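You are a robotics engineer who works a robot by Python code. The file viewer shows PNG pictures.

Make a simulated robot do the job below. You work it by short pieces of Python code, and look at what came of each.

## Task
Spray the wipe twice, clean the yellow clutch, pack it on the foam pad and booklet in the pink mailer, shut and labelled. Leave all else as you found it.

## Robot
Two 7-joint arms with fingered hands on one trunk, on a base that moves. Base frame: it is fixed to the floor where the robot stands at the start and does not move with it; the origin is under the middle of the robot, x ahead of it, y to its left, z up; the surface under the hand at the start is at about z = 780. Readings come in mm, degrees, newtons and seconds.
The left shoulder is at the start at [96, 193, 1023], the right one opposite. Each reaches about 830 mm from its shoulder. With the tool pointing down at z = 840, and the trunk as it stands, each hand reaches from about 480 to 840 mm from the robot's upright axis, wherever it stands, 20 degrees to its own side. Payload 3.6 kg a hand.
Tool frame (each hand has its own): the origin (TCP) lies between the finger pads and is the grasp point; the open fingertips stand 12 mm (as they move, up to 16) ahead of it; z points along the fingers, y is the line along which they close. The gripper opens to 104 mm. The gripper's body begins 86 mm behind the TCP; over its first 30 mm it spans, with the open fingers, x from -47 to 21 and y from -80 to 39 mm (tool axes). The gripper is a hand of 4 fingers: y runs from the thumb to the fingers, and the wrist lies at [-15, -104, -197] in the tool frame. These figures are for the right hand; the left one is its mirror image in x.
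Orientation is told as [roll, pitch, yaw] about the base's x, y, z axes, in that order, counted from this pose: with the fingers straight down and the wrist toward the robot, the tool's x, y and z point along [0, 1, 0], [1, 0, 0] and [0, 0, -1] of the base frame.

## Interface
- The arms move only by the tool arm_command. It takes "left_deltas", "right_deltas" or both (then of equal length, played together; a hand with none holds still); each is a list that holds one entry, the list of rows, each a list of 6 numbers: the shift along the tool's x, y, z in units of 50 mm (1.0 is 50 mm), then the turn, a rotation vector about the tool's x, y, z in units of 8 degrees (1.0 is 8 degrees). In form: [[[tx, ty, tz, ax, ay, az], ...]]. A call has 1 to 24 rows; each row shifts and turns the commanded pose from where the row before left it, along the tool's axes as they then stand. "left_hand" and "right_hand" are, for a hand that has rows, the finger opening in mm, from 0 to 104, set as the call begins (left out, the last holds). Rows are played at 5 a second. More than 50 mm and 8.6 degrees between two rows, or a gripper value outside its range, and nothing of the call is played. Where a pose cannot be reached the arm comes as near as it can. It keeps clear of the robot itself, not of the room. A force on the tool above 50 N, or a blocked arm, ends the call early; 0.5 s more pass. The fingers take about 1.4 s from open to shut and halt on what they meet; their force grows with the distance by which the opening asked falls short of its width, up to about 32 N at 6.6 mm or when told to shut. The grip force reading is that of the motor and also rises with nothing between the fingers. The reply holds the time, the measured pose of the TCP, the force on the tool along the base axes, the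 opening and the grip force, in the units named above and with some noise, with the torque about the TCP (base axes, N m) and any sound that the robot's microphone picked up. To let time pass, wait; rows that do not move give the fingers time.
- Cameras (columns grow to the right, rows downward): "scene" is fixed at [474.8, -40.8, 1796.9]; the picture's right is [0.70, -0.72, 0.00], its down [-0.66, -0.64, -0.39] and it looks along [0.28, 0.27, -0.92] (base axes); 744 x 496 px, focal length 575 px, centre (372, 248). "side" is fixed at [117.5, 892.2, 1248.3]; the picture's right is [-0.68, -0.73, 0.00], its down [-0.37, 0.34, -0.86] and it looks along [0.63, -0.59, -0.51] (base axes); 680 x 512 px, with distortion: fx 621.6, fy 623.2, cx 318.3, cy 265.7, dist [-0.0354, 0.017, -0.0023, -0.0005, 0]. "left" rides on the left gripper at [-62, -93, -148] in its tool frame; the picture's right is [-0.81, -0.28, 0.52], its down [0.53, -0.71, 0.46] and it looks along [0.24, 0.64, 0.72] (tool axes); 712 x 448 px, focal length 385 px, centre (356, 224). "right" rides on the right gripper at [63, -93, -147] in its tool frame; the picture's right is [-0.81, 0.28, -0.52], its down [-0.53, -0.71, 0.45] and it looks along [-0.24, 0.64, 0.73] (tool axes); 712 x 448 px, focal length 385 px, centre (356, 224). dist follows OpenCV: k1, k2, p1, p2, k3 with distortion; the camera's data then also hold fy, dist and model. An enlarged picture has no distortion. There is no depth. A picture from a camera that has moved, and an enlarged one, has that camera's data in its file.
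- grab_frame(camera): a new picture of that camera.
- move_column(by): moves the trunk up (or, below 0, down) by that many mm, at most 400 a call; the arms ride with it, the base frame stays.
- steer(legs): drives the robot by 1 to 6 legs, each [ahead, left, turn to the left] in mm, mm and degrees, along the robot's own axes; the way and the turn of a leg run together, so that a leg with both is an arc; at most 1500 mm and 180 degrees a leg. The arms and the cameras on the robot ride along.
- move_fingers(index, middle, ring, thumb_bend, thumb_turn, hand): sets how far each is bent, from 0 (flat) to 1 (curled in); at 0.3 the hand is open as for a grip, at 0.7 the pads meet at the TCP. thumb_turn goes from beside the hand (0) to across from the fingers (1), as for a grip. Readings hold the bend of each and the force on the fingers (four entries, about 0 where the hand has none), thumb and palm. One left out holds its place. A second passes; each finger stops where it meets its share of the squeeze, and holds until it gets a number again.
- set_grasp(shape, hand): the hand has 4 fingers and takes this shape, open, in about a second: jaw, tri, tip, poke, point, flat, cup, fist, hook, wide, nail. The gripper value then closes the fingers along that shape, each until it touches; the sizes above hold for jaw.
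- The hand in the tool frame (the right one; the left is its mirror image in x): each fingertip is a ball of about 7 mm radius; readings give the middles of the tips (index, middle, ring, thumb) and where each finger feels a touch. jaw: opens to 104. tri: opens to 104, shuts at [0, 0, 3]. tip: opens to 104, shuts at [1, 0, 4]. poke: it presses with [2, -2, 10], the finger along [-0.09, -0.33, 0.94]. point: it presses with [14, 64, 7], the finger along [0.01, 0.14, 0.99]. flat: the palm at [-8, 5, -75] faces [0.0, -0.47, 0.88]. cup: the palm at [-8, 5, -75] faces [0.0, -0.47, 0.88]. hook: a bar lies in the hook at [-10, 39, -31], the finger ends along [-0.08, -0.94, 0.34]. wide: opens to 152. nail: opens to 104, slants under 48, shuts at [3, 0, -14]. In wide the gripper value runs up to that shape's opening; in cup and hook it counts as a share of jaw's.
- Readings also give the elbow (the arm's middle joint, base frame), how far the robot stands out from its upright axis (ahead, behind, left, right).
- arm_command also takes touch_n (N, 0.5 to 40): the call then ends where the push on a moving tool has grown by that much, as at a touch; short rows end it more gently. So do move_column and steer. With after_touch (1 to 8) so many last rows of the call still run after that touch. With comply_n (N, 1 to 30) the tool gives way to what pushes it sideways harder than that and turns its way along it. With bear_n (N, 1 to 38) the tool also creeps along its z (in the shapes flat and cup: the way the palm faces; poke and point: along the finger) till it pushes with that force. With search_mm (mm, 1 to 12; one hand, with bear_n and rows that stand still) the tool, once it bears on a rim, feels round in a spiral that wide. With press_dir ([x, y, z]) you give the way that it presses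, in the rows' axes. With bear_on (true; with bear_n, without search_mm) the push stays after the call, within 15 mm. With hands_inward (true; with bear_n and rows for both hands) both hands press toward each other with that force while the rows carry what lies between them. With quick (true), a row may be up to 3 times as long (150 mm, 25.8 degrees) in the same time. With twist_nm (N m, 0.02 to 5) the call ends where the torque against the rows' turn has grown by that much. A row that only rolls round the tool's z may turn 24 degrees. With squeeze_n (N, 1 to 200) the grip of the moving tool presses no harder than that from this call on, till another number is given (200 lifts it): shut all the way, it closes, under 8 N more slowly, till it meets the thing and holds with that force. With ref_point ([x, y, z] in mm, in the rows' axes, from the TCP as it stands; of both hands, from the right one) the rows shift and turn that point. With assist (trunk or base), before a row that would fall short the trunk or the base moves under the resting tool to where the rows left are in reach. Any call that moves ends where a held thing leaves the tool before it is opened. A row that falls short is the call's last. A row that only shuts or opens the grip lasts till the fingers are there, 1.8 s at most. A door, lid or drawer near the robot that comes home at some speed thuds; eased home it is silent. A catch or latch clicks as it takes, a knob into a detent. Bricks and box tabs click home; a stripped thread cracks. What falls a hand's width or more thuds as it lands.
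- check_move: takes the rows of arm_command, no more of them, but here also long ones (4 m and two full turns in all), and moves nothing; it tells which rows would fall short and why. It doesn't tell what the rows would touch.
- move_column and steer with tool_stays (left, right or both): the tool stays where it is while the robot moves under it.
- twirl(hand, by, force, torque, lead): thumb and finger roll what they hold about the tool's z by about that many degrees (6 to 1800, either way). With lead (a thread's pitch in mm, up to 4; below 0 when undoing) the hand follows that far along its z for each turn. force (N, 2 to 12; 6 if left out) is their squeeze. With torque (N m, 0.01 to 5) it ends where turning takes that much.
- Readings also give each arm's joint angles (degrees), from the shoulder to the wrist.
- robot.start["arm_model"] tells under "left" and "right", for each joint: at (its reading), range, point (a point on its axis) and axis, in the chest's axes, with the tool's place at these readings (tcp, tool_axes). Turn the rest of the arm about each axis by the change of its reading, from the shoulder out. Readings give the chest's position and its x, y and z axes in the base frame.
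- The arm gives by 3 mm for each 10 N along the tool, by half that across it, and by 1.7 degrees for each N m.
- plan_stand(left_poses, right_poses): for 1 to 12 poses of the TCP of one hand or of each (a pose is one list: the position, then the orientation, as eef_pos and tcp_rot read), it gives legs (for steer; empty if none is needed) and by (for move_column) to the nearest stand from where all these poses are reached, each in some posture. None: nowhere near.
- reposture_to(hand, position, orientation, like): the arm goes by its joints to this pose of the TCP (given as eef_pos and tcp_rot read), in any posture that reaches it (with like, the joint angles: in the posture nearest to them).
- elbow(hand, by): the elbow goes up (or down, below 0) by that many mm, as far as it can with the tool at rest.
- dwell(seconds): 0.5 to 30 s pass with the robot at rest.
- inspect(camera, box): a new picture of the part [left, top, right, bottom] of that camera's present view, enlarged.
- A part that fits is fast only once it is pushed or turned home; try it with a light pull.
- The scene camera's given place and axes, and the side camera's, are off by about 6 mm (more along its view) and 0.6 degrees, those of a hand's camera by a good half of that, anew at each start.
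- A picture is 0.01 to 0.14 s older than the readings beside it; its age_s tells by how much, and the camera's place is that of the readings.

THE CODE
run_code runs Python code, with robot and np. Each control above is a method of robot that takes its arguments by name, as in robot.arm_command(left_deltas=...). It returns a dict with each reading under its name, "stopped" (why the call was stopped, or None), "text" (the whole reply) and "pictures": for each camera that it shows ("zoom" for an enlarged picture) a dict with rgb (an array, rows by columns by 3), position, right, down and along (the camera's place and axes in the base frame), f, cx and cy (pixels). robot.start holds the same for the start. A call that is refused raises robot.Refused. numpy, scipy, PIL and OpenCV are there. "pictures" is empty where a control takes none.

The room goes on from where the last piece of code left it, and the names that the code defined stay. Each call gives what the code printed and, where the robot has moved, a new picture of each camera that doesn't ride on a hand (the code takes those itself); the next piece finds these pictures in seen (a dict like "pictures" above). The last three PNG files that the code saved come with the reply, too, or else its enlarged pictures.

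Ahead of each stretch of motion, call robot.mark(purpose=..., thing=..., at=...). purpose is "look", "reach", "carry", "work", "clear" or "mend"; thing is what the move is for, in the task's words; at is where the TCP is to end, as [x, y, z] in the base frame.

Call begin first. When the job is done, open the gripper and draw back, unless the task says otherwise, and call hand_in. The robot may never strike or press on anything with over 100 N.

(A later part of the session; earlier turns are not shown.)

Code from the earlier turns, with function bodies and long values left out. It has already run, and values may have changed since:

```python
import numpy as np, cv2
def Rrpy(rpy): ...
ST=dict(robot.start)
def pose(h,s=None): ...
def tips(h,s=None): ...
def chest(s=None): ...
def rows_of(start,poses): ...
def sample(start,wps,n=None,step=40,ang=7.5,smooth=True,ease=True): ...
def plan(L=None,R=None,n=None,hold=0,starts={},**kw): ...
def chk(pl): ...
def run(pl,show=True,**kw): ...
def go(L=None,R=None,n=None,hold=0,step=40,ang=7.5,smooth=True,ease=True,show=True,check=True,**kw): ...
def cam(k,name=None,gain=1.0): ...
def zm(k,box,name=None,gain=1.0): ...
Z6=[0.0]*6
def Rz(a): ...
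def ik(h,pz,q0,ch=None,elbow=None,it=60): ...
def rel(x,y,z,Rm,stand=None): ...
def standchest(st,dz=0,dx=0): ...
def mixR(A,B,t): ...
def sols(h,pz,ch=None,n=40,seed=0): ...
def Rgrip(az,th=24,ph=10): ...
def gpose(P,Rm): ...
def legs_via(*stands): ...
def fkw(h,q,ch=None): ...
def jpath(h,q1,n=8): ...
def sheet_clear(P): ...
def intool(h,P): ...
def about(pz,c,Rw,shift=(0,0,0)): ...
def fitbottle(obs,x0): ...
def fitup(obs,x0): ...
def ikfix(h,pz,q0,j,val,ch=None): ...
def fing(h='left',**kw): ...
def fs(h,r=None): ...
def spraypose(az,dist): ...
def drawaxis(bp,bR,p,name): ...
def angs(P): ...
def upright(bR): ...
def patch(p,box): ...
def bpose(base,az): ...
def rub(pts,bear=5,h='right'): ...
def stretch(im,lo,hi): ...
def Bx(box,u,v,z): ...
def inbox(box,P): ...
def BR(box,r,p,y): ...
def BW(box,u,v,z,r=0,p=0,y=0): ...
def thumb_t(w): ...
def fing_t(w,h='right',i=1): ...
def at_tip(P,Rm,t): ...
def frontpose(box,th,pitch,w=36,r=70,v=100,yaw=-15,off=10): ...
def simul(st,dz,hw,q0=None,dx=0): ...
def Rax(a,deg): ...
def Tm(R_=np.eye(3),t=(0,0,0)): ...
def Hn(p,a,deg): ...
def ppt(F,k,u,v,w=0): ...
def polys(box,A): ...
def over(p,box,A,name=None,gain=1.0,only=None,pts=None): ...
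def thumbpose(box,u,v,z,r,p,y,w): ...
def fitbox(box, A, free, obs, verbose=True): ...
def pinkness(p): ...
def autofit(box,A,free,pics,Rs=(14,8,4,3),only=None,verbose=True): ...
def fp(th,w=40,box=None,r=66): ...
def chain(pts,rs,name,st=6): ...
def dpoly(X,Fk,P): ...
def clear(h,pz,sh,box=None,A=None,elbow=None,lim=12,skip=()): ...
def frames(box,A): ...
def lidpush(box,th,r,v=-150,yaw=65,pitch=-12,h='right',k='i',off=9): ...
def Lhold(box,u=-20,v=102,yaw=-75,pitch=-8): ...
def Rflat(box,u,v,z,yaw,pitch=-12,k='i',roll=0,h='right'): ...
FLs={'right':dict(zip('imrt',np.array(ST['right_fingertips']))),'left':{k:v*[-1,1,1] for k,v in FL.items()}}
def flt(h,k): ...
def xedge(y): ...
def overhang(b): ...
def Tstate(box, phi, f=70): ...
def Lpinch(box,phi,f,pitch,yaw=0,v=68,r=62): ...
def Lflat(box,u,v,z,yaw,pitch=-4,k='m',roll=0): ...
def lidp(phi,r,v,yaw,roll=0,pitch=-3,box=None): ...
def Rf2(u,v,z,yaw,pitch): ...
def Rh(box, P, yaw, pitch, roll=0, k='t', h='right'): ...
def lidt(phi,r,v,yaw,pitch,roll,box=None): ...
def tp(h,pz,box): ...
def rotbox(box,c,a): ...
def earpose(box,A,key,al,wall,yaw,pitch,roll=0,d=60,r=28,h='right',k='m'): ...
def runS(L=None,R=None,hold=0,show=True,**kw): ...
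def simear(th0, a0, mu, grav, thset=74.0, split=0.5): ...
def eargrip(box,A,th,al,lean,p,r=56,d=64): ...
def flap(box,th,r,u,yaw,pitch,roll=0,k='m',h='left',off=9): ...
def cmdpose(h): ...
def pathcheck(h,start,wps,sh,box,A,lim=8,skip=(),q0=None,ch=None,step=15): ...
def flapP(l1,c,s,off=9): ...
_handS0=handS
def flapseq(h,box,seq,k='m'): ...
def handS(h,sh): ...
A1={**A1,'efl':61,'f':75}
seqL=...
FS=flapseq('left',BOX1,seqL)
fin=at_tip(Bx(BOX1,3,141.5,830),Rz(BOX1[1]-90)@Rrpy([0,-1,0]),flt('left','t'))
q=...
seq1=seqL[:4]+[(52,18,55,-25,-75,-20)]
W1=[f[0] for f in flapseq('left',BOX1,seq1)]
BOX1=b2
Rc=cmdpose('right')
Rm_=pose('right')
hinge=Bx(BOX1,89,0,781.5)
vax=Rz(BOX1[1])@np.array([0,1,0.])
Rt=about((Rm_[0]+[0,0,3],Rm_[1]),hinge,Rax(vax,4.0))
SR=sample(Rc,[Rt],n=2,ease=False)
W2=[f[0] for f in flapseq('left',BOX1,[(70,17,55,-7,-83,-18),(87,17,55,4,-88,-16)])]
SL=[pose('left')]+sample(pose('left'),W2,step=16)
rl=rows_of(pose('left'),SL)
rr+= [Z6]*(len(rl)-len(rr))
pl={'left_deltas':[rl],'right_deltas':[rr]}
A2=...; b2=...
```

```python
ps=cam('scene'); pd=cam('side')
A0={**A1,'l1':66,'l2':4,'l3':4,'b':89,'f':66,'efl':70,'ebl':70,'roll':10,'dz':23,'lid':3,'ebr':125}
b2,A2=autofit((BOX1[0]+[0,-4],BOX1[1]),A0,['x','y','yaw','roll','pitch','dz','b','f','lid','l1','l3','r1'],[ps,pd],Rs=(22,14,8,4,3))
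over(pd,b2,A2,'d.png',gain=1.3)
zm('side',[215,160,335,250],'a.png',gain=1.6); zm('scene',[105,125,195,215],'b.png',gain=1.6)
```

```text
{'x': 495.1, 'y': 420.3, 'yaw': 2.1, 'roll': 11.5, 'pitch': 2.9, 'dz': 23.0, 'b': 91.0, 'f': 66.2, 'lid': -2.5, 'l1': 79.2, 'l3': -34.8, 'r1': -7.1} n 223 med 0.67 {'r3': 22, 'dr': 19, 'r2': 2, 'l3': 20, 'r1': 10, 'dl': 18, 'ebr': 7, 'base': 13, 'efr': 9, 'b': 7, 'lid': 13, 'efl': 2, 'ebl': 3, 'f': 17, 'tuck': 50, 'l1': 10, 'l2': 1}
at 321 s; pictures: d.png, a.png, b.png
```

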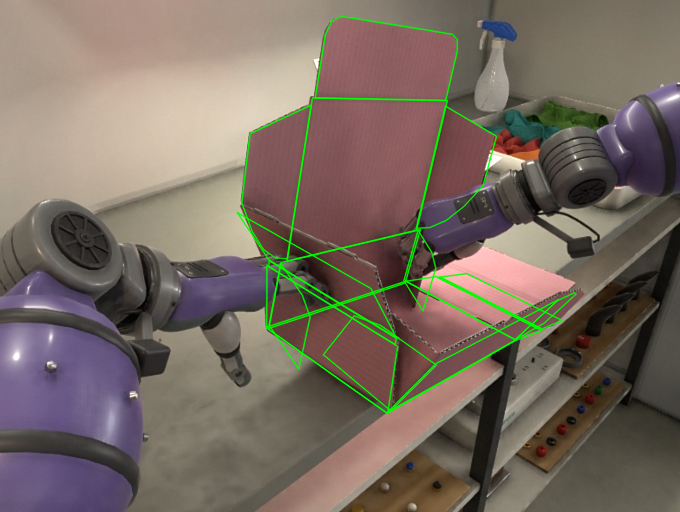

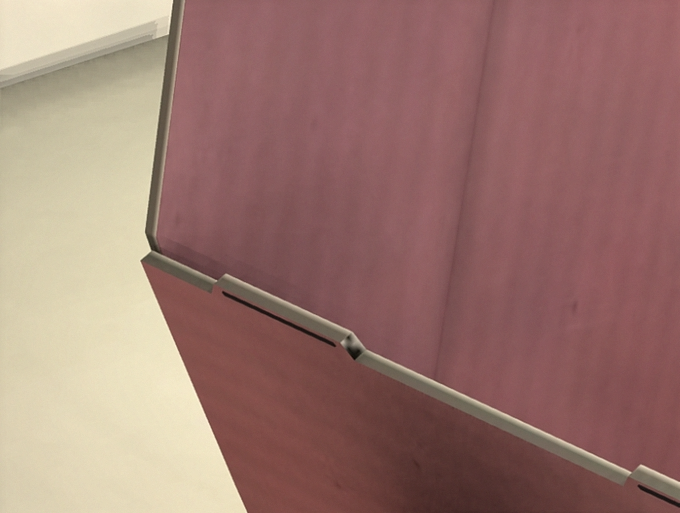

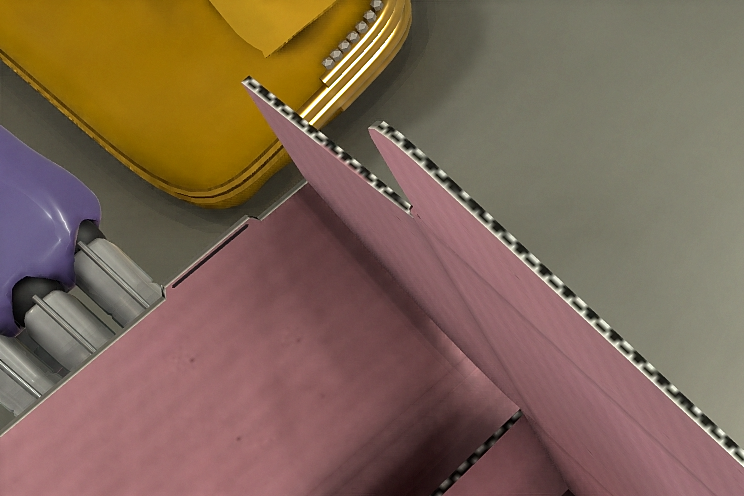

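```python
Wb=[f[0] for f in flapseq('left',BOX1,[(70,17,53,-7,-83,-18),(54,14,53,-15,-78,-20)])]
robot.mark(purpose='mend',thing='pink mailer: free the left flap from the dust flap',at=[float(v) for v in Wb[-1][0]])
Lc=cmdpose('left'); pl=plan(L=Wb,starts={'left':Lc},step=12); chk(pl); r=run(pl)
print([inbox(BOX1,t) for t in tips('left')])
ps=cam('scene'); pd=cam('side')
A0={**A1,'l1':60,'l2':0,'l3':0,'b':87,'f':66,'efl':70,'ebl':70,'lid':1,'ebr':125}
b2,A2=autofit(BOX1,A0,['x','y','yaw','roll','pitch','dz','b','f','lid','l1','l3'],[ps,pd],Rs=(22,14,8,4,3))
over(pd,b2,A2,'d.png',gain=1.3); over(cam('right'),b2,A2,'r.png',gain=1.4)
```

```text
9 rows: every row is in reach
left fingertips at the last pose, as now bent (base frame): [[452.0, 632.0, 902.0], [467.0, 640.0, 897.0], [484.0, 640.0, 905.0], [445.0, 720.0, 850.0]]
t 322.9 stopped None base [-38.7, 540.4, 3.3] chest [20.2, 545.7, 1135.9]
  left [440.0, 703.8, 860.7] [0.5, -20.5, -76.4] F [0.2, 0.4, 0.0] w 88.6 g 0.6 ff [0.0, 0.5, 0.0, 0.1, 0.0, 0.0] q [64.5, 50.8, -33.3, 101.6, 104.2, -64.4, -55.0] el [151.5, 976.8, 963.5]
  right [533.9, 336.1, 834.4] [-31.5, -8.6, 67.2] F [-1.0, 1.1, 4.9] w 0.0 g 32.7 ff [19.8, 9.0, 4.6, 0.1, 33.4, 0.1] q [111.9, 69.9, -104.1, 110.5, 51.6, -17.8, -7.9] el [194.7, 77.9, 1096.9]
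  extra {'left_touch': [None, [10.4, 94.5, -30.8], None, None], 'right_touch': [[6.7, 3.1, 3.8], [-12.6, 0.8, 1.8], [-26.8, -0.5, -2.6], [-0.4, -0.7, 3.0]], "left joints allow a turn about the tool's z of": [140.0, -190.0], 'stops so far': 1}
[array([-33.6, 210.7, 902.8]), array([-18.3, 214.6, 901.8]), array([ -1.3, 217.5, 906.7]), array([-38.9, 299.9, 849.6])]
{'x': 489.9, 'y': 421.5, 'yaw': 3.7, 'roll': 0.5, 'pitch': 1.9, 'dz': 0.5, 'b': 88.7, 'f': 67.1, 'lid': 1.6, 'l1': 56.9, 'l3': 8.6} n 246 med 0.68 {'r3': 33, 'dr': 22, 'r2': 3, 'l3': 16, 'r1': 9, 'dl': 19, 'ebr': 6, 'base': 11, 'efr': 18, 'b': 9, 'lid': 15, 'efl': 6, 'ebl': 3, 'f': 18, 'tuck': 49, 'l1': 8, 'l2': 1}
at 323 s; pictures: scene, side, d.png, r.png
```

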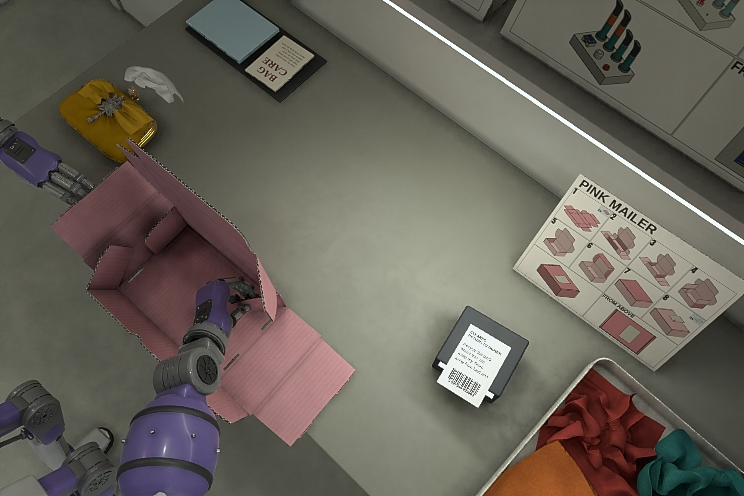

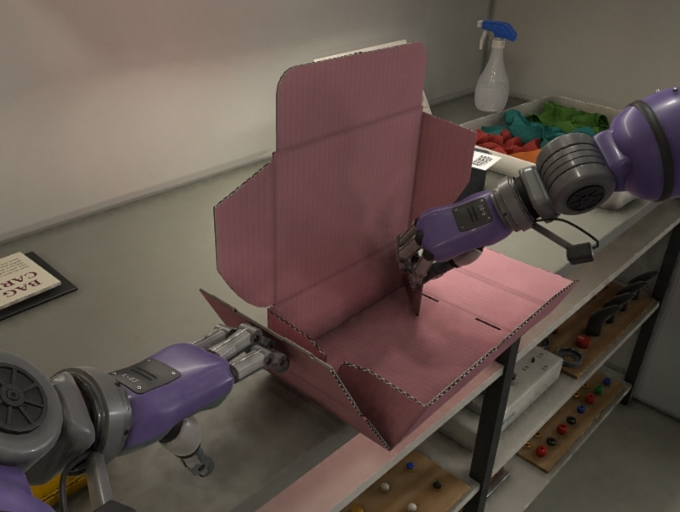

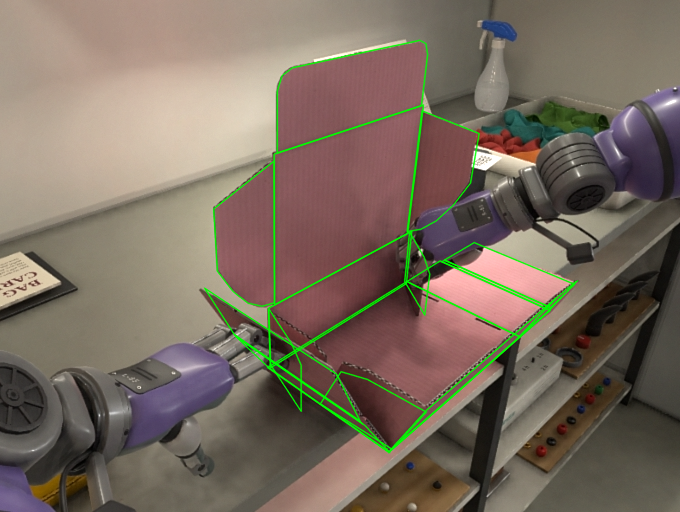

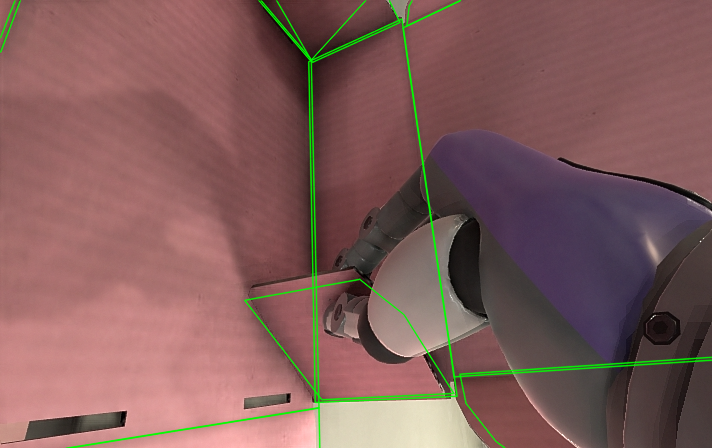

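```python
b2,A2=autofit(BOX1,A0,['x','y','yaw','b','f','lid','l1','l3'],[ps,pd],Rs=(14,8,4,3))
BOX1=b2
Rm_=pose('right'); hinge=Bx(BOX1,89,0,781.5); vax=Rz(BOX1[1])@np.array([0,1,0.])
Rt=about((Rm_[0]+[0,0,2.0],Rm_[1]),hinge,Rax(vax,9.0)); print(Rt[0]-Rm_[0])
r=go(R=[Rt],n=3)
ps=cam('scene'); pd=cam('side')
b2,A2=autofit(BOX1,{**A2,'b':82},['x','y','yaw','b','f','lid','l1','l3'],[ps,pd],Rs=(22,14,8,4,3))
b3,A3=autofit(BOX1,{**A2},['x','y','yaw','pitch','roll','dz','b','f','lid','l1','l3'],[ps,pd],Rs=(8,4,3))
over(pd,b2,A2,'d.png',gain=1.3); over(cam('right'),b2,A2,'r.png',gain=1.4); over(zm('scene',[105,125,195,215]),b2,A2,'b.png',gain=1.6)
```

```text
{'x': 488.8, 'y': 420.3, 'yaw': 3.9, 'b': 90.4, 'f': 66.4, 'lid': 1.4, 'l1': 58.4, 'l3': 7.3} n 229 med 1.0 {'r3': 36, 'dr': 21, 'r2': 2, 'l3': 15, 'r1': 6, 'dl': 15, 'ebr': 8, 'base': 11, 'efr': 17, 'b': 7, 'lid': 13, 'efl': 6, 'ebl': 2, 'f': 17, 'tuck': 44, 'l1': 8, 'l2': 1}
[9.2 0.6 9.1]
t 324.1 stopped None base [-38.7, 540.4, 3.3] chest [20.7, 545.3, 1135.9]
  left [440.4, 703.3, 860.6] [0.5, -20.5, -76.5] F [-0.4, 0.4, -0.8] w 88.6 g 0.3 ff [0.0, 0.5, 0.1, 0.0, 0.0, 0.0] q [64.6, 50.8, -33.3, 101.6, 104.2, -64.5, -55.0] el [151.2, 977.2, 963.0]
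  right [542.0, 335.8, 841.2] [-23.6, -4.3, 66.5] F [1.3, -0.8, 1.0] w 0.0 g 32.3 ff [17.6, 12.4, 3.2, 0.0, 33.3, 0.0] q [122.7, 65.1, -111.5, 104.4, 81.0, -23.8, -27.3] el [221.1, 92.2, 1120.9]
  extra {'left_touch': [None, [10.6, 94.4, -31.3], None, None], 'right_touch': [[6.5, 2.7, 3.8], [-7.2, 1.1, 2.1], [-27.1, -2.0, -1.7], [0.5, -1.1, 3.1]], "right joints allow a turn about the tool's z of": [0.0, 0.0], 'stops so far': 1}
{'x': 489.4, 'y': 420.8, 'yaw': 3.9, 'b': 83.9, 'f': 66.4, 'lid': -0.6, 'l1': 58.2, 'l3': 8.7} n 235 med 0.9 {'r3': 39, 'dr': 17, 'r2': 3, 'l3': 19, 'r1': 5, 'dl': 22, 'ebr': 7, 'base': 11, 'efr': 8, 'b': 6, 'lid': 13, 'efl': 7, 'ebl': 4, 'f': 19, 'tuck': 44, 'l1': 10, 'l2': 1}
{'x': 489.8, 'y': 422.5, 'yaw': 3.8, 'pitch': 0.7, 'roll': 0.5, 'dz': 1.6, 'b': 83.6, 'f': 66.7, 'lid': -0.8, 'l1': 57.9, 'l3': 7.3} n 254 med 0.74 {'r3': 38, 'dr': 19, 'r2': 3, 'l3': 21, 'r1': 5, 'dl': 28, 'ebr': 7, 'base': 8, 'efr': 15, 'b': 8, 'lid': 12, 'efl': 7, 'ebl': 3, 'f': 19, 'tuck': 49, 'l1': 10, 'l2': 2}
at 324 s; pictures: scene, side, d.png, r.png, b.png
```

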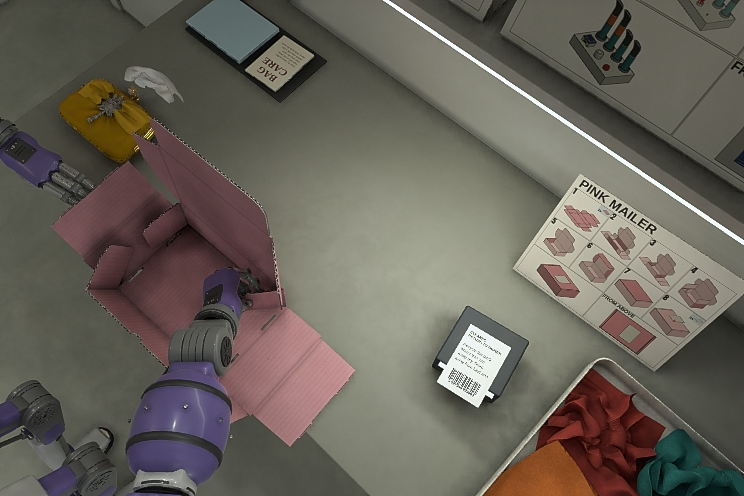

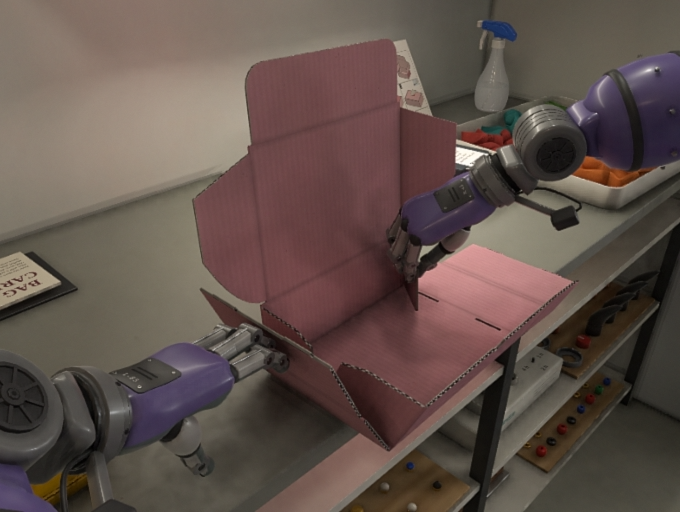

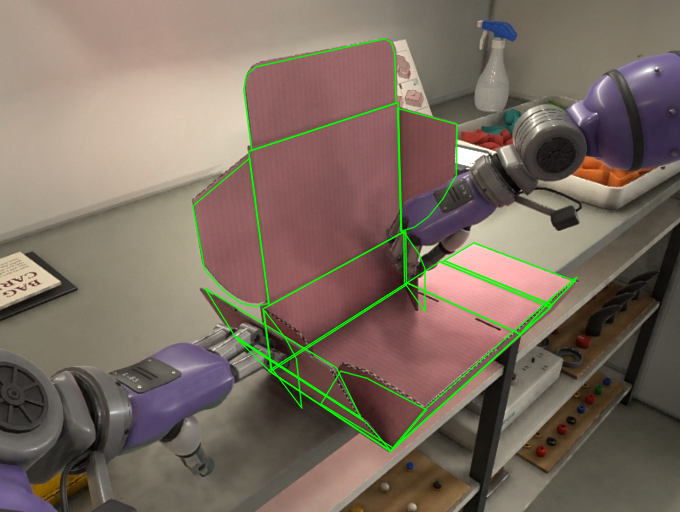

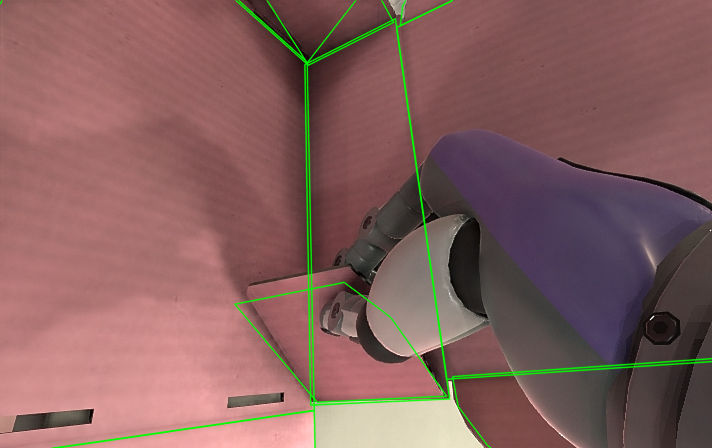

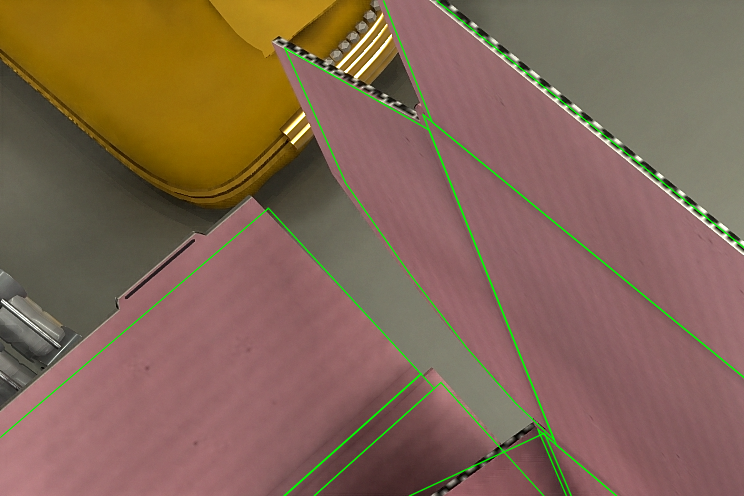

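```python
BOX1=(np.array([489.6,422.8]),3.85); A1={**A1,'b':83.7,'f':66.5,'lid':-0.7}
W2=[f[0] for f in flapseq('left',BOX1,[(70,17,55,-5,-84,-18),(87,17,55,4,-88,-16)])]
robot.mark(purpose='work',thing='pink mailer: raise the left side flap',at=[float(v) for v in W2[-1][0]])
r=go(L=W2,step=16,touch_n=5)
print([inbox(BOX1,t) for t in tips('left')])
ps=cam('scene'); pd=cam('side')
b2,A2=autofit(BOX1,{**A1,'l1':87,'l2':9,'l3':8,'efl':88,'ebl':88},['x','y','yaw','pitch','roll','dz','b','f','lid','l1','l3'],[ps,pd])
over(zm('scene',[50,150,250,330]),b2,A2,'a.png',gain=1.3); over(pd,b2,A2,'d.png',gain=1.3); cam('left','l.png',gain=1.3)
```

```text
t 328.1 stopped None base [-38.7, 540.4, 3.3] chest [20.6, 545.3, 1136.4]
  left [467.8, 628.3, 890.3] [-0.4, -16.0, -83.7] F [-0.8, 1.6, 0.1] w 87.5 g 0.9 ff [1.3, 0.0, 0.1, 0.0, 0.1, 0.1] q [80.2, 38.0, -42.9, 95.1, 97.9, -72.3, -47.8] el [225.9, 924.7, 972.9]
  right [543.5, 336.9, 839.2] [-23.4, -4.2, 66.6] F [1.7, -0.9, 0.2] w 0.0 g 32.6 ff [18.3, 9.2, 4.1, 0.1, 31.9, 0.0] q [122.5, 65.1, -111.5, 104.4, 81.1, -23.7, -27.3] el [221.1, 92.2, 1120.9]
  extra {'left_touch': [[-10.4, 88.1, -9.5], None, None, None], 'right_touch': [[7.1, 3.0, 3.9], [-7.9, -0.2, 2.3], [-25.7, -1.8, -2.4], [1.4, -1.8, 3.5]], "left joints allow a turn about the tool's z of": [140.0, -190.0], 'stops so far': 1}
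[array([-10.2, 132.7, 925.3]), array([  6.5, 130.9, 926. ]), array([ 23.3, 132.2, 930.1]), array([ -1.1, 223.8, 880.4])]
{'x': 493.2, 'y': 424.2, 'yaw': 2.2, 'pitch': 1.6, 'roll': 0.8, 'dz': 1.0, 'b': 83.3, 'f': 66.1, 'lid': -0.0, 'l1': 88.6, 'l3': -0.8} n 264 med 0.81 {'r3': 37, 'dr': 19, 'r2': 3, 'l3': 21, 'r1': 9, 'dl': 23, 'ebr': 6, 'base': 15, 'efr': 14, 'b': 8, 'lid': 14, 'efl': 2, 'ebl': 5, 'f': 19, 'tuck': 51, 'l1': 16, 'l2': 2}
at 328 s; pictures: scene, side, a.png, d.png, l.png
```

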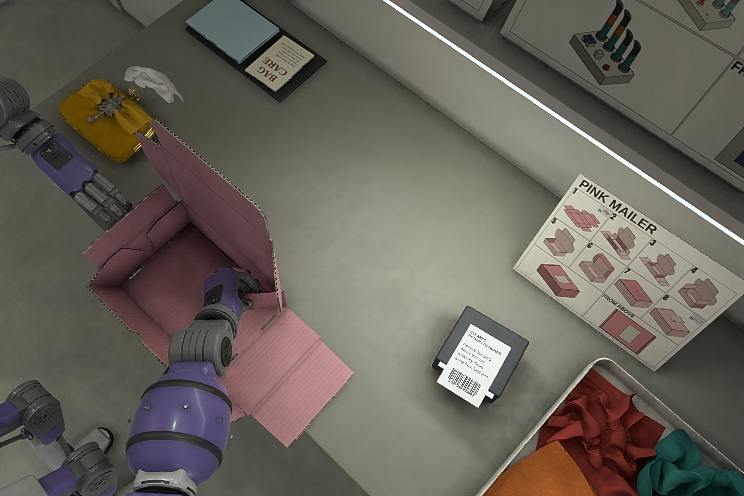

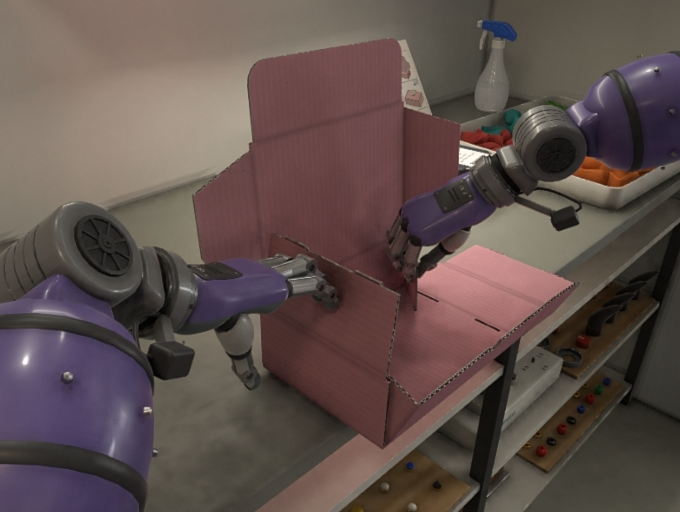

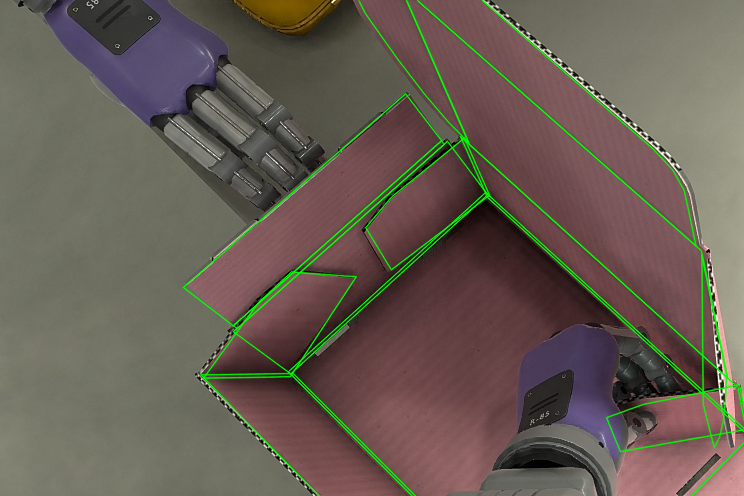

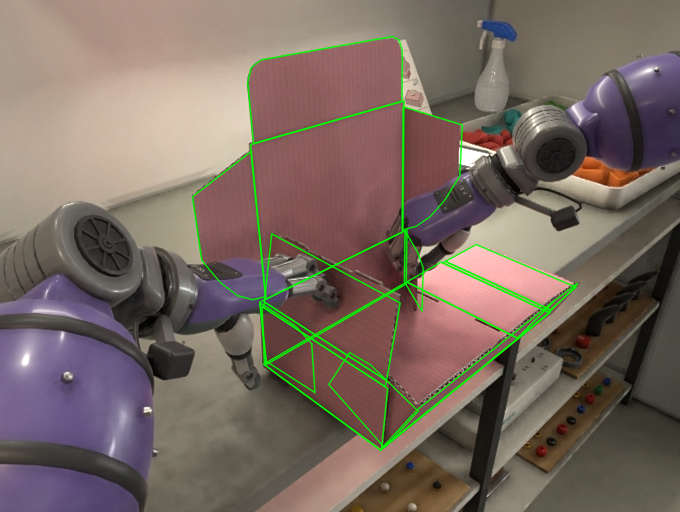

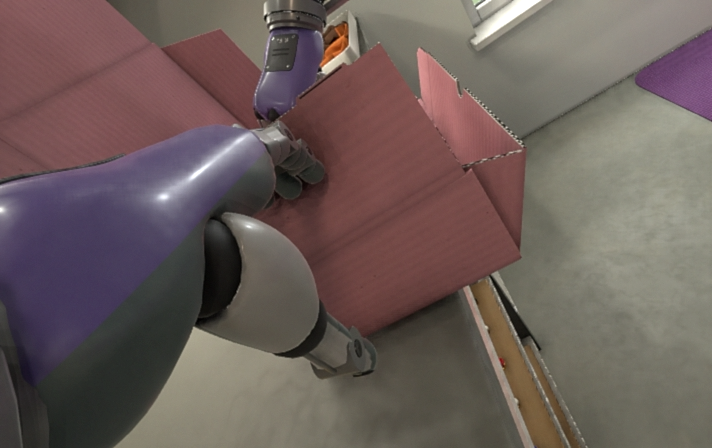

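```python
BOX1=b2
R0=pose('right'); hinge=Bx(BOX1,89,0,781.5); vax=Rz(BOX1[1])@np.array([0,1,0.])
S=[about(R0,hinge,Rax(-vax,a)) for a in (2.3,4.6,6.8)]
robot.mark(purpose='work',thing='pink mailer: hold the back wall upright',at=[float(v) for v in S[-1][0]])
dn=[float(v) for v in R0[1].T@np.array([0,0,-1.])]
dn=[float(v) for v in S[1][1].T@np.array([0,0,-1.])]
r=run({'right_deltas':[rows_of(R0,S)+[Z6]*3]},bear_n=20,press_dir=dn,bear_on=True)
ps=cam('scene'); pd=cam('side')
b2,A2=autofit(BOX1,{**A2,'b':90,'pitch':0,'roll':0,'dz':0},['x','y','yaw','pitch','roll','dz','b','f','lid','l1','l3'],[ps,pd])
print([inbox(b2,t) for t in tips('left')])
over(zm('scene',[70,170,230,310]),b2,A2,'a.png',gain=1.3); zm('side',[230,220,430,400],'d.png',gain=1.5)
```

```text
t 329.5 stopped None base [-38.7, 540.4, 3.3] chest [19.5, 544.4, 1136.3]
  left [466.6, 629.8, 891.0] [-0.4, -16.1, -83.7] F [-0.3, 0.8, -0.4] w 87.4 g 0.2 ff [0.7, 0.0, 0.0, 0.0, 0.1, 0.1] q [80.1, 38.0, -42.9, 95.1, 97.9, -72.2, -47.8] el [228.4, 925.5, 972.5]
  right [537.7, 338.2, 833.7] [-29.9, -7.9, 66.9] F [-0.6, -2.9, 18.8] w 0.0 g 32.3 ff [22.9, 9.3, 2.1, 0.0, 36.0, 0.0] q [114.7, 68.3, -107.0, 108.8, 56.6, -18.1, -10.6] el [201.0, 81.4, 1099.3]
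  extra {'left_mean force': [-0.14, 0.96, -0.28], 'left_touch': [[-10.2, 87.9, -8.9], None, None, None], 'right_mean force': [1.58, -2.96, 18.05], 'right_still pressing with': 20, 'right_touch': [[5.9, 4.3, 3.7], [-10.9, 1.1, 2.1], [-25.8, -2.3, -2.2], [-1.6, -0.4, 2.8]], "right joints allow a turn about the tool's z of": [0.0, 0.0], 'stops so far': 1}
{'x': 493.2, 'y': 422.7, 'yaw': 2.9, 'pitch': 1.8, 'roll': -0.4, 'dz': -2.1, 'b': 88.2, 'f': 66.1, 'lid': 1.9, 'l1': 88.7, 'l3': -0.8} n 254 med 0.73 {'r3': 36, 'dr': 23, 'r2': 2, 'l3': 17, 'r1': 10, 'dl': 16, 'ebr': 8, 'base': 14, 'efr': 15, 'b': 7, 'lid': 15, 'efl': 2, 'ebl': 7, 'f': 19, 'tuck': 48, 'l1': 15}
[array([-17.2, 134.4, 926.1]), array([ -0.5, 132.9, 926.8]), array([ 16.3, 134.5, 930.9]), array([ -9.7, 225.6, 881. ])]
at 329 s; pictures: scene, side, a.png, d.png
```

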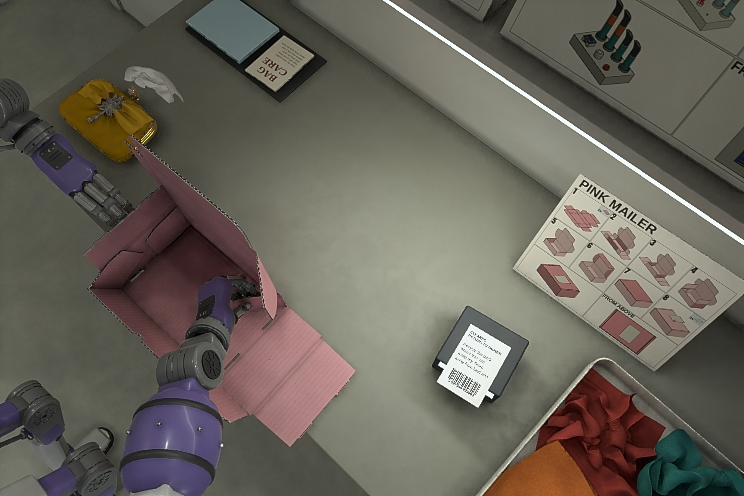

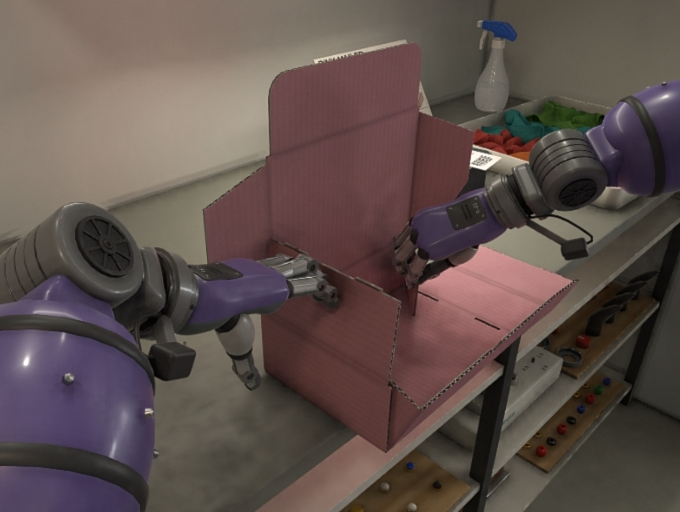

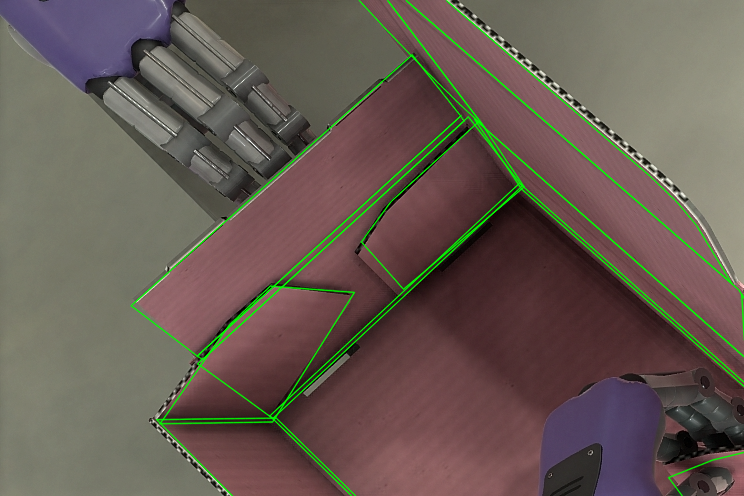

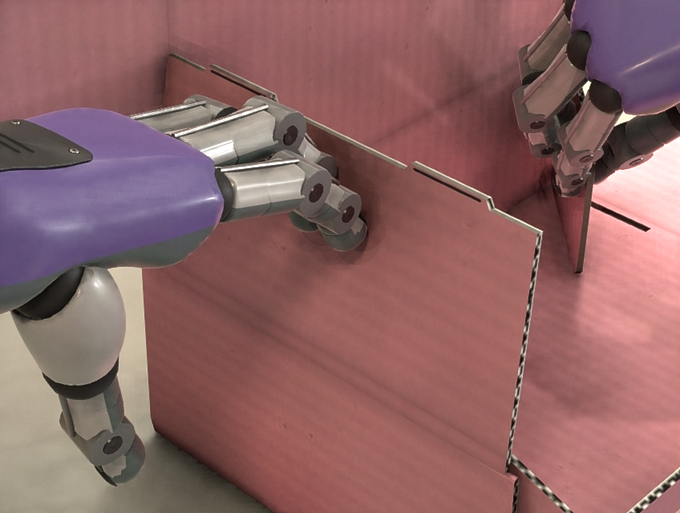

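```python
BOX1=(np.array([492.8,422.7]),2.8); A1={**A1,'b':90,'f':66,'lid':1.9,'efl':90,'ebl':90}
W3=[f[0] for f in flapseq('left',BOX1,[(90,38,56,3,-89,-14),(90,60,58,3,-90,-11),(90,82,64,3,-90,-7)])]
robot.mark(purpose='work',thing='pink mailer: roll the left inner wall over the ears',at=[float(v) for v in W3[-1][0]])
r=go(L=W3,step=14,touch_n=10)
print([inbox(BOX1,t) for t in tips('left')])
ps=cam('scene'); pd=cam('side')
b2,A2=autofit(BOX1,{**A1,'l1':90,'l2':41,'l3':41},['x','y','yaw','b','f','lid','l1','l3'],[ps,pd])
over(zm('scene',[70,170,230,310]),b2,A2,'a.png',gain=1.3); zm('side',[240,260,440,460],'d.png',gain=1.5); cam('left','l.png',gain=1.4)
```

```text
t 333.1 stopped stopped in row 7 (left hand): the force on the tool changed by as much as was asked; the commanded pose now lies on the row's line, as far along as the tool got base [-38.7, 540.4, 3.3] chest [19.3, 544.5, 1136.3]
  left [476.6, 571.9, 872.1] [0.3, -8.5, -87.4] F [0.0, 1.3, 1.2] w 89.2 g 1.6 ff [0.0, 2.9, 0.1, 0.0, 0.0, 0.0] q [86.0, 27.8, -50.7, 90.0, 88.7, -74.5, -43.9] el [265.4, 876.7, 975.6]
  right [537.8, 338.4, 833.6] [-29.8, -8.0, 66.9] F [0.6, -3.5, 18.8] w 0.0 g 31.8 ff [22.8, 9.1, 3.2, 0.0, 36.5, 0.1] q [114.5, 68.3, -106.8, 108.8, 56.3, -18.1, -10.3] el [201.0, 81.4, 1099.3]
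  extra {'left_touch': [None, [8.8, 87.5, -5.6], None, None], 'right_still pressing with': 20, 'right_touch': [[6.0, 4.1, 3.8], [-11.5, 0.6, 1.3], [-26.0, -1.9, -2.1], [-1.0, -1.5, 2.7]], "left joints allow a turn about the tool's z of": [130.0, -190.0], 'stops so far': 1, 'stopped in row 7 (left hand)': "the force on the tool changed by as much as was asked; the commanded pose now lies on the row's line, as far along as the tool got"}
[array([-15.6,  69.9, 898.9]), array([  1.8,  69.9, 897.9]), array([ 18.6,  69.7, 902. ]), array([ -1.2, 168. , 864.6])]
{'x': 491.7, 'y': 422.9, 'yaw': 3.2, 'b': 89.2, 'f': 70.4, 'lid': -0.1, 'l1': 88.4, 'l3': 7.1} n 259 med 0.83 {'r3': 39, 'dr': 21, 'r2': 2, 'l3': 8, 'r1': 6, 'dl': 15, 'ebr': 8, 'base': 12, 'efr': 19, 'b': 7, 'lid': 13, 'efl': 3, 'ebl': 5, 'f': 18, 'tuck': 50, 'l1': 25, 'l2': 8}
at 333 s; pictures: scene, side, a.png, d.png, l.png
```

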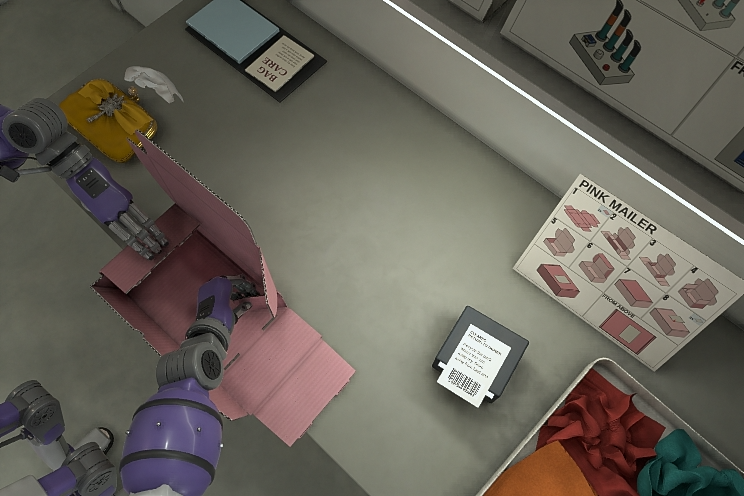

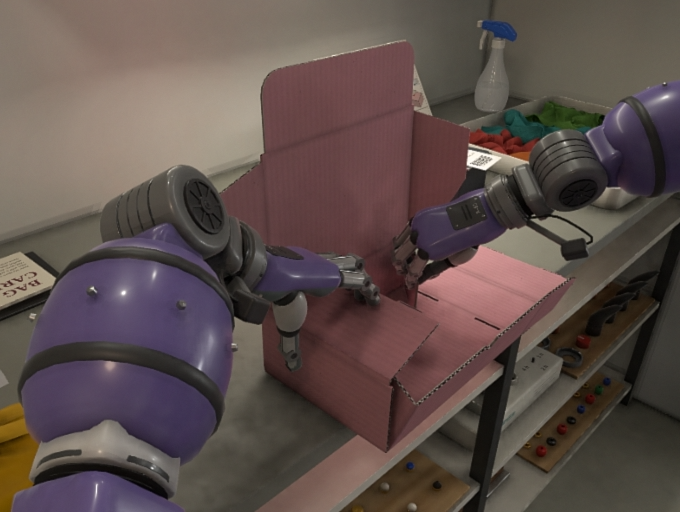

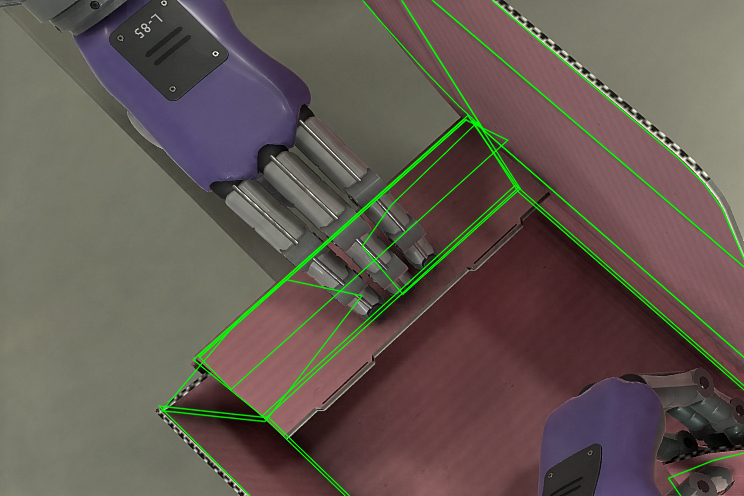

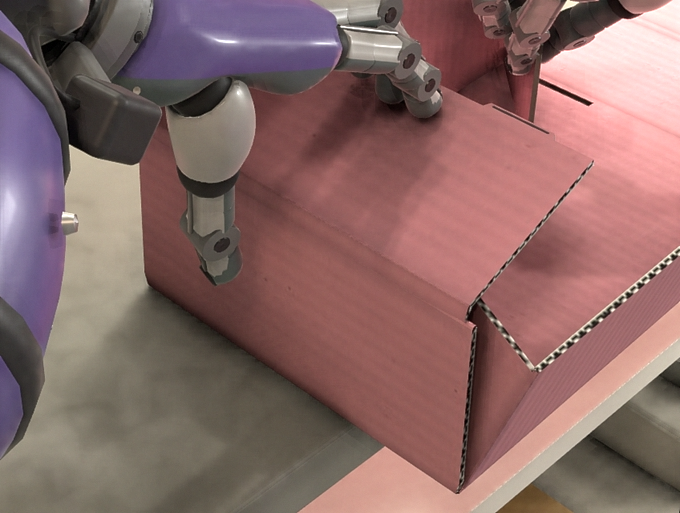

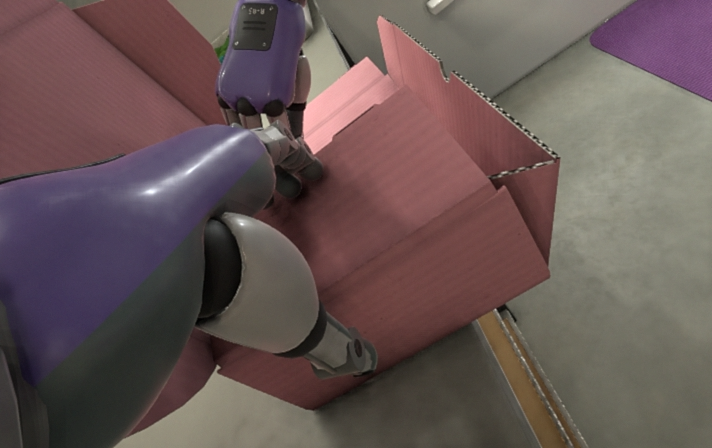

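```python
BOX1=(np.array([492.0,422.9]),3.1)
fin=at_tip(Bx(BOX1,0,142,832),Rz(BOX1[1]-90)@Rrpy([0,-2,0]),flt('left','t'))
mid=flapseq('left',BOX1,[(90,87,68,3,-90,-6)])[0][0]
r=go(L=[mid,fin],step=11,touch_n=14)
print([inbox(BOX1,t) for t in tips('left')])
ps=cam('scene'); pd=cam('side')
b2,A2=autofit(BOX1,{**A1,'l1':89,'l2':30,'l3':72,'f':76},['x','y','yaw','b','f','lid','l1'],[ps,pd])
over(zm('scene',[70,170,230,310]),b2,A2,'a.png',gain=1.3); zm('side',[240,260,440,460],'d.png',gain=1.5); cam('right','r.png',gain=1.4)
```

```text
t 334.4 stopped stopped in row 3 (left hand): the force on the tool changed by as much as was asked; the commanded pose now lies on the row's line, as far along as the tool got base [-38.6, 540.3, 3.3] chest [19.2, 544.4, 1136.2]
  left [476.9, 566.4, 869.3] [0.6, -8.7, -86.9] F [0.9, 1.1, 3.2] w 89.3 g 1.7 ff [0.1, 3.3, 0.1, 0.1, 0.0, 0.0] q [85.5, 27.4, -50.7, 90.4, 87.7, -73.6, -43.0] el [264.7, 874.1, 971.2]
  right [537.4, 338.0, 833.5] [-29.9, -8.0, 66.9] F [0.6, -3.7, 19.9] w 0.0 g 31.9 ff [22.8, 9.4, 3.4, 0.0, 36.7, 0.0] q [114.4, 68.4, -106.7, 108.8, 56.2, -18.0, -10.2] el [203.0, 79.9, 1101.0]
  extra {'left_touch': [None, [7.4, 87.5, -6.9], None, None], 'right_still pressing with': 20, 'right_touch': [[5.8, 4.1, 4.1], [-11.4, 0.8, 2.2], [-26.5, -2.3, -2.9], [-0.8, -1.0, 3.0]], "left joints allow a turn about the tool's z of": [130.0, -190.0], 'stops so far': 1, 'stopped in row 3 (left hand)': "the force on the tool changed by as much as was asked; the commanded pose now lies on the row's line, as far along as the tool got"}
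[array([-13.9,  64.3, 896.3]), array([  3.5,  64.3, 895.5]), array([ 20.4,  64.2, 899.6]), array([  0.3, 162.3, 861.7])]
{'x': 491.6, 'y': 422.2, 'yaw': 3.2, 'b': 89.4, 'f': 71.4, 'lid': -0.2, 'l1': 86.8} n 253 med 0.92 {'r3': 38, 'dr': 23, 'r2': 2, 'l3': 7, 'r1': 7, 'dl': 15, 'ebr': 8, 'base': 12, 'efr': 18, 'b': 7, 'lid': 13, 'efl': 4, 'ebl': 2, 'f': 19, 'tuck': 50, 'l1': 21, 'l2': 7}
at 335 s; pictures: scene, side, a.png, d.png, r.png
```

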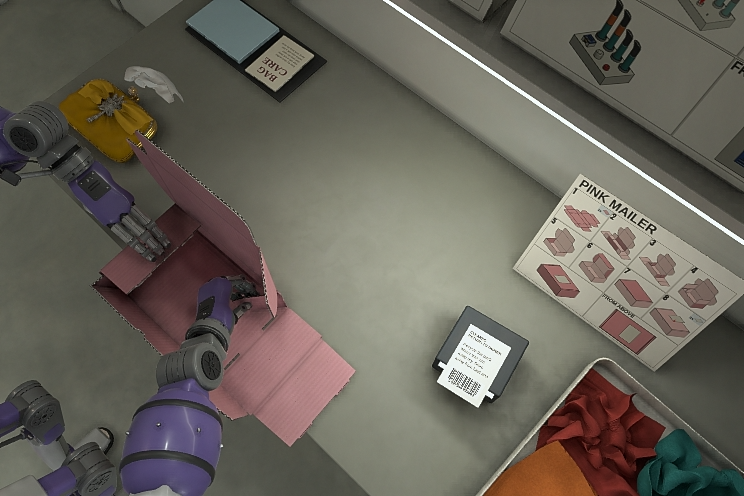

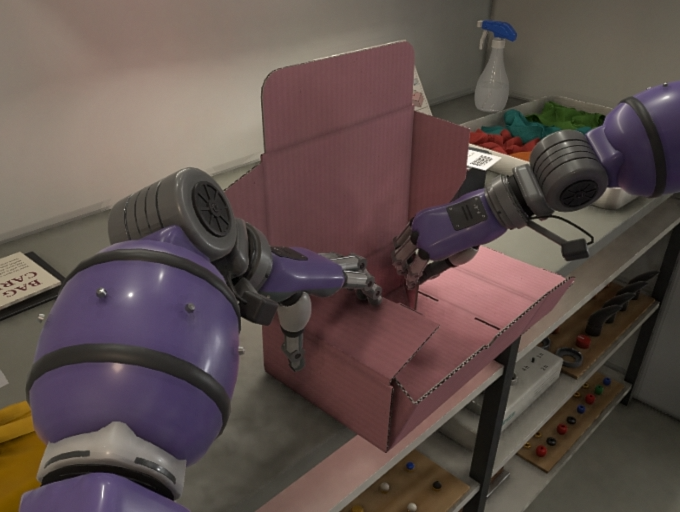

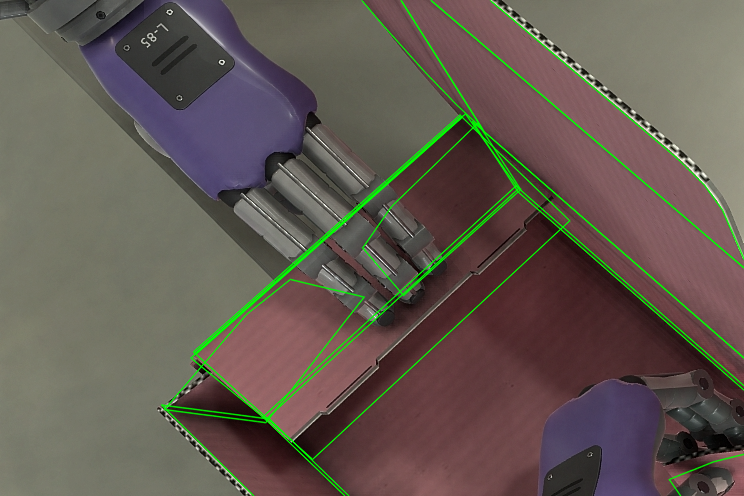

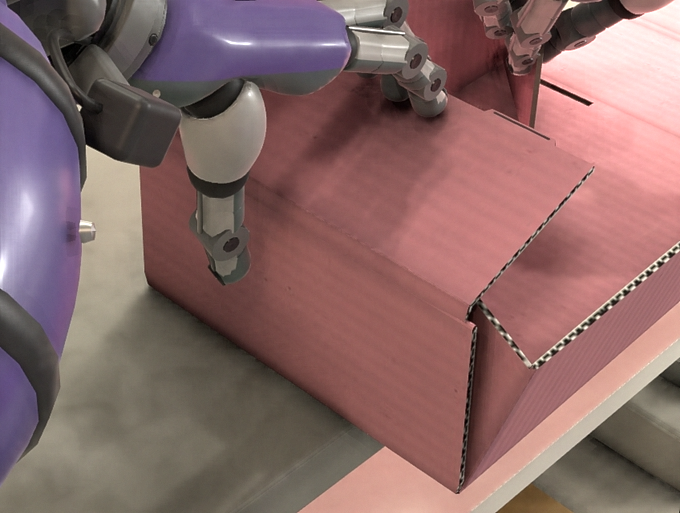

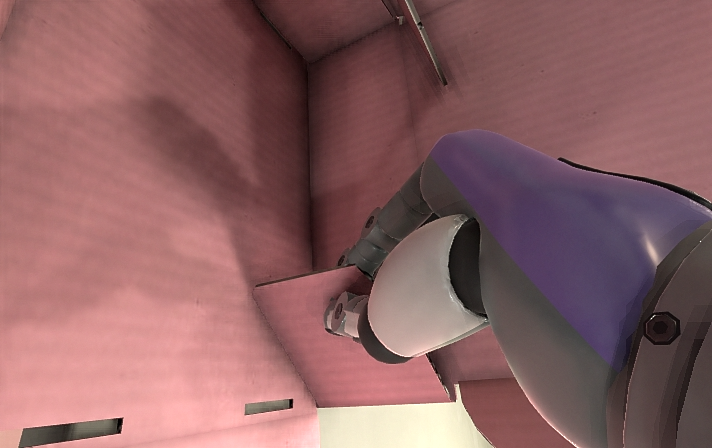

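```python
L0=pose('left'); d=Rz(BOX1[1])@np.array([0,-0.5,-0.866])
t0=ST['time']
r=run({'left_deltas':[[Z6]*8]},bear_n=12,press_dir=[float(v) for v in L0[1].T@d])
print([inbox(BOX1,t) for t in tips('left')])
ps=cam('scene'); pd=cam('side')
b2,A2=autofit(BOX1,{**A1,'l1':88,'l2':30,'l3':55,'f':75},['x','y','yaw','b','f','lid','l1','l3'],[ps,pd])
over(zm('scene',[70,170,230,310]),b2,A2,'a.png',gain=1.3); zm('side',[240,260,440,460],'d.png',gain=1.5); cam('right','r.png',gain=1.4)
```

```text
t 336.4 stopped None base [-38.6, 540.4, 3.3] chest [19.4, 546.0, 1135.1]
  left [477.3, 565.9, 865.4] [0.9, -9.4, -86.8] F [-1.0, 6.1, 8.8] w 89.3 g 4.7 ff [0.1, 9.4, 0.0, 0.0, 0.0, 0.0] q [84.9, 27.1, -50.7, 90.2, 87.5, -72.7, -43.6] el [264.3, 872.4, 969.8]
  right [537.5, 338.2, 833.5] [-29.9, -8.0, 66.9] F [1.2, -3.8, 19.7] w 0.0 g 31.7 ff [22.9, 9.1, 3.2, 0.0, 36.7, 0.0] q [114.4, 68.3, -106.7, 108.7, 56.2, -17.9, -10.3] el [202.0, 82.0, 1099.7]
  extra {'left_mean force': [-0.56, 4.63, 6.75], 'left_touch': [None, [8.3, 87.7, -8.3], None, None], 'right_mean force': [1.27, -3.29, 19.98], 'right_still pressing with': 20, 'right_touch': [[5.7, 3.7, 4.6], [-11.0, 0.1, 2.6], [-26.1, -1.8, -2.4], [-0.3, -1.2, 2.7]], "left joints allow a turn about the tool's z of": [130.0, -120.0], 'stops so far': 1}
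[array([-13.4,  64.1, 893.4]), array([  5.1,  63. , 894.2]), array([ 20.8,  64.1, 896.8]), array([  0.7, 161.7, 857.7])]
{'x': 491.6, 'y': 422.9, 'yaw': 3.2, 'b': 89.1, 'f': 71.8, 'lid': 0.1, 'l1': 87.1, 'l3': 156.5} n 247 med 0.78 {'r3': 38, 'dr': 22, 'r2': 2, 'l3': 8, 'r1': 6, 'dl': 15, 'ebr': 8, 'base': 14, 'efr': 18, 'b': 7, 'lid': 13, 'efl': 3, 'ebl': 1, 'f': 17, 'tuck': 50, 'l1': 19, 'l2': 6}
at 336 s; pictures: scene, side, a.png, d.png, r.png
```

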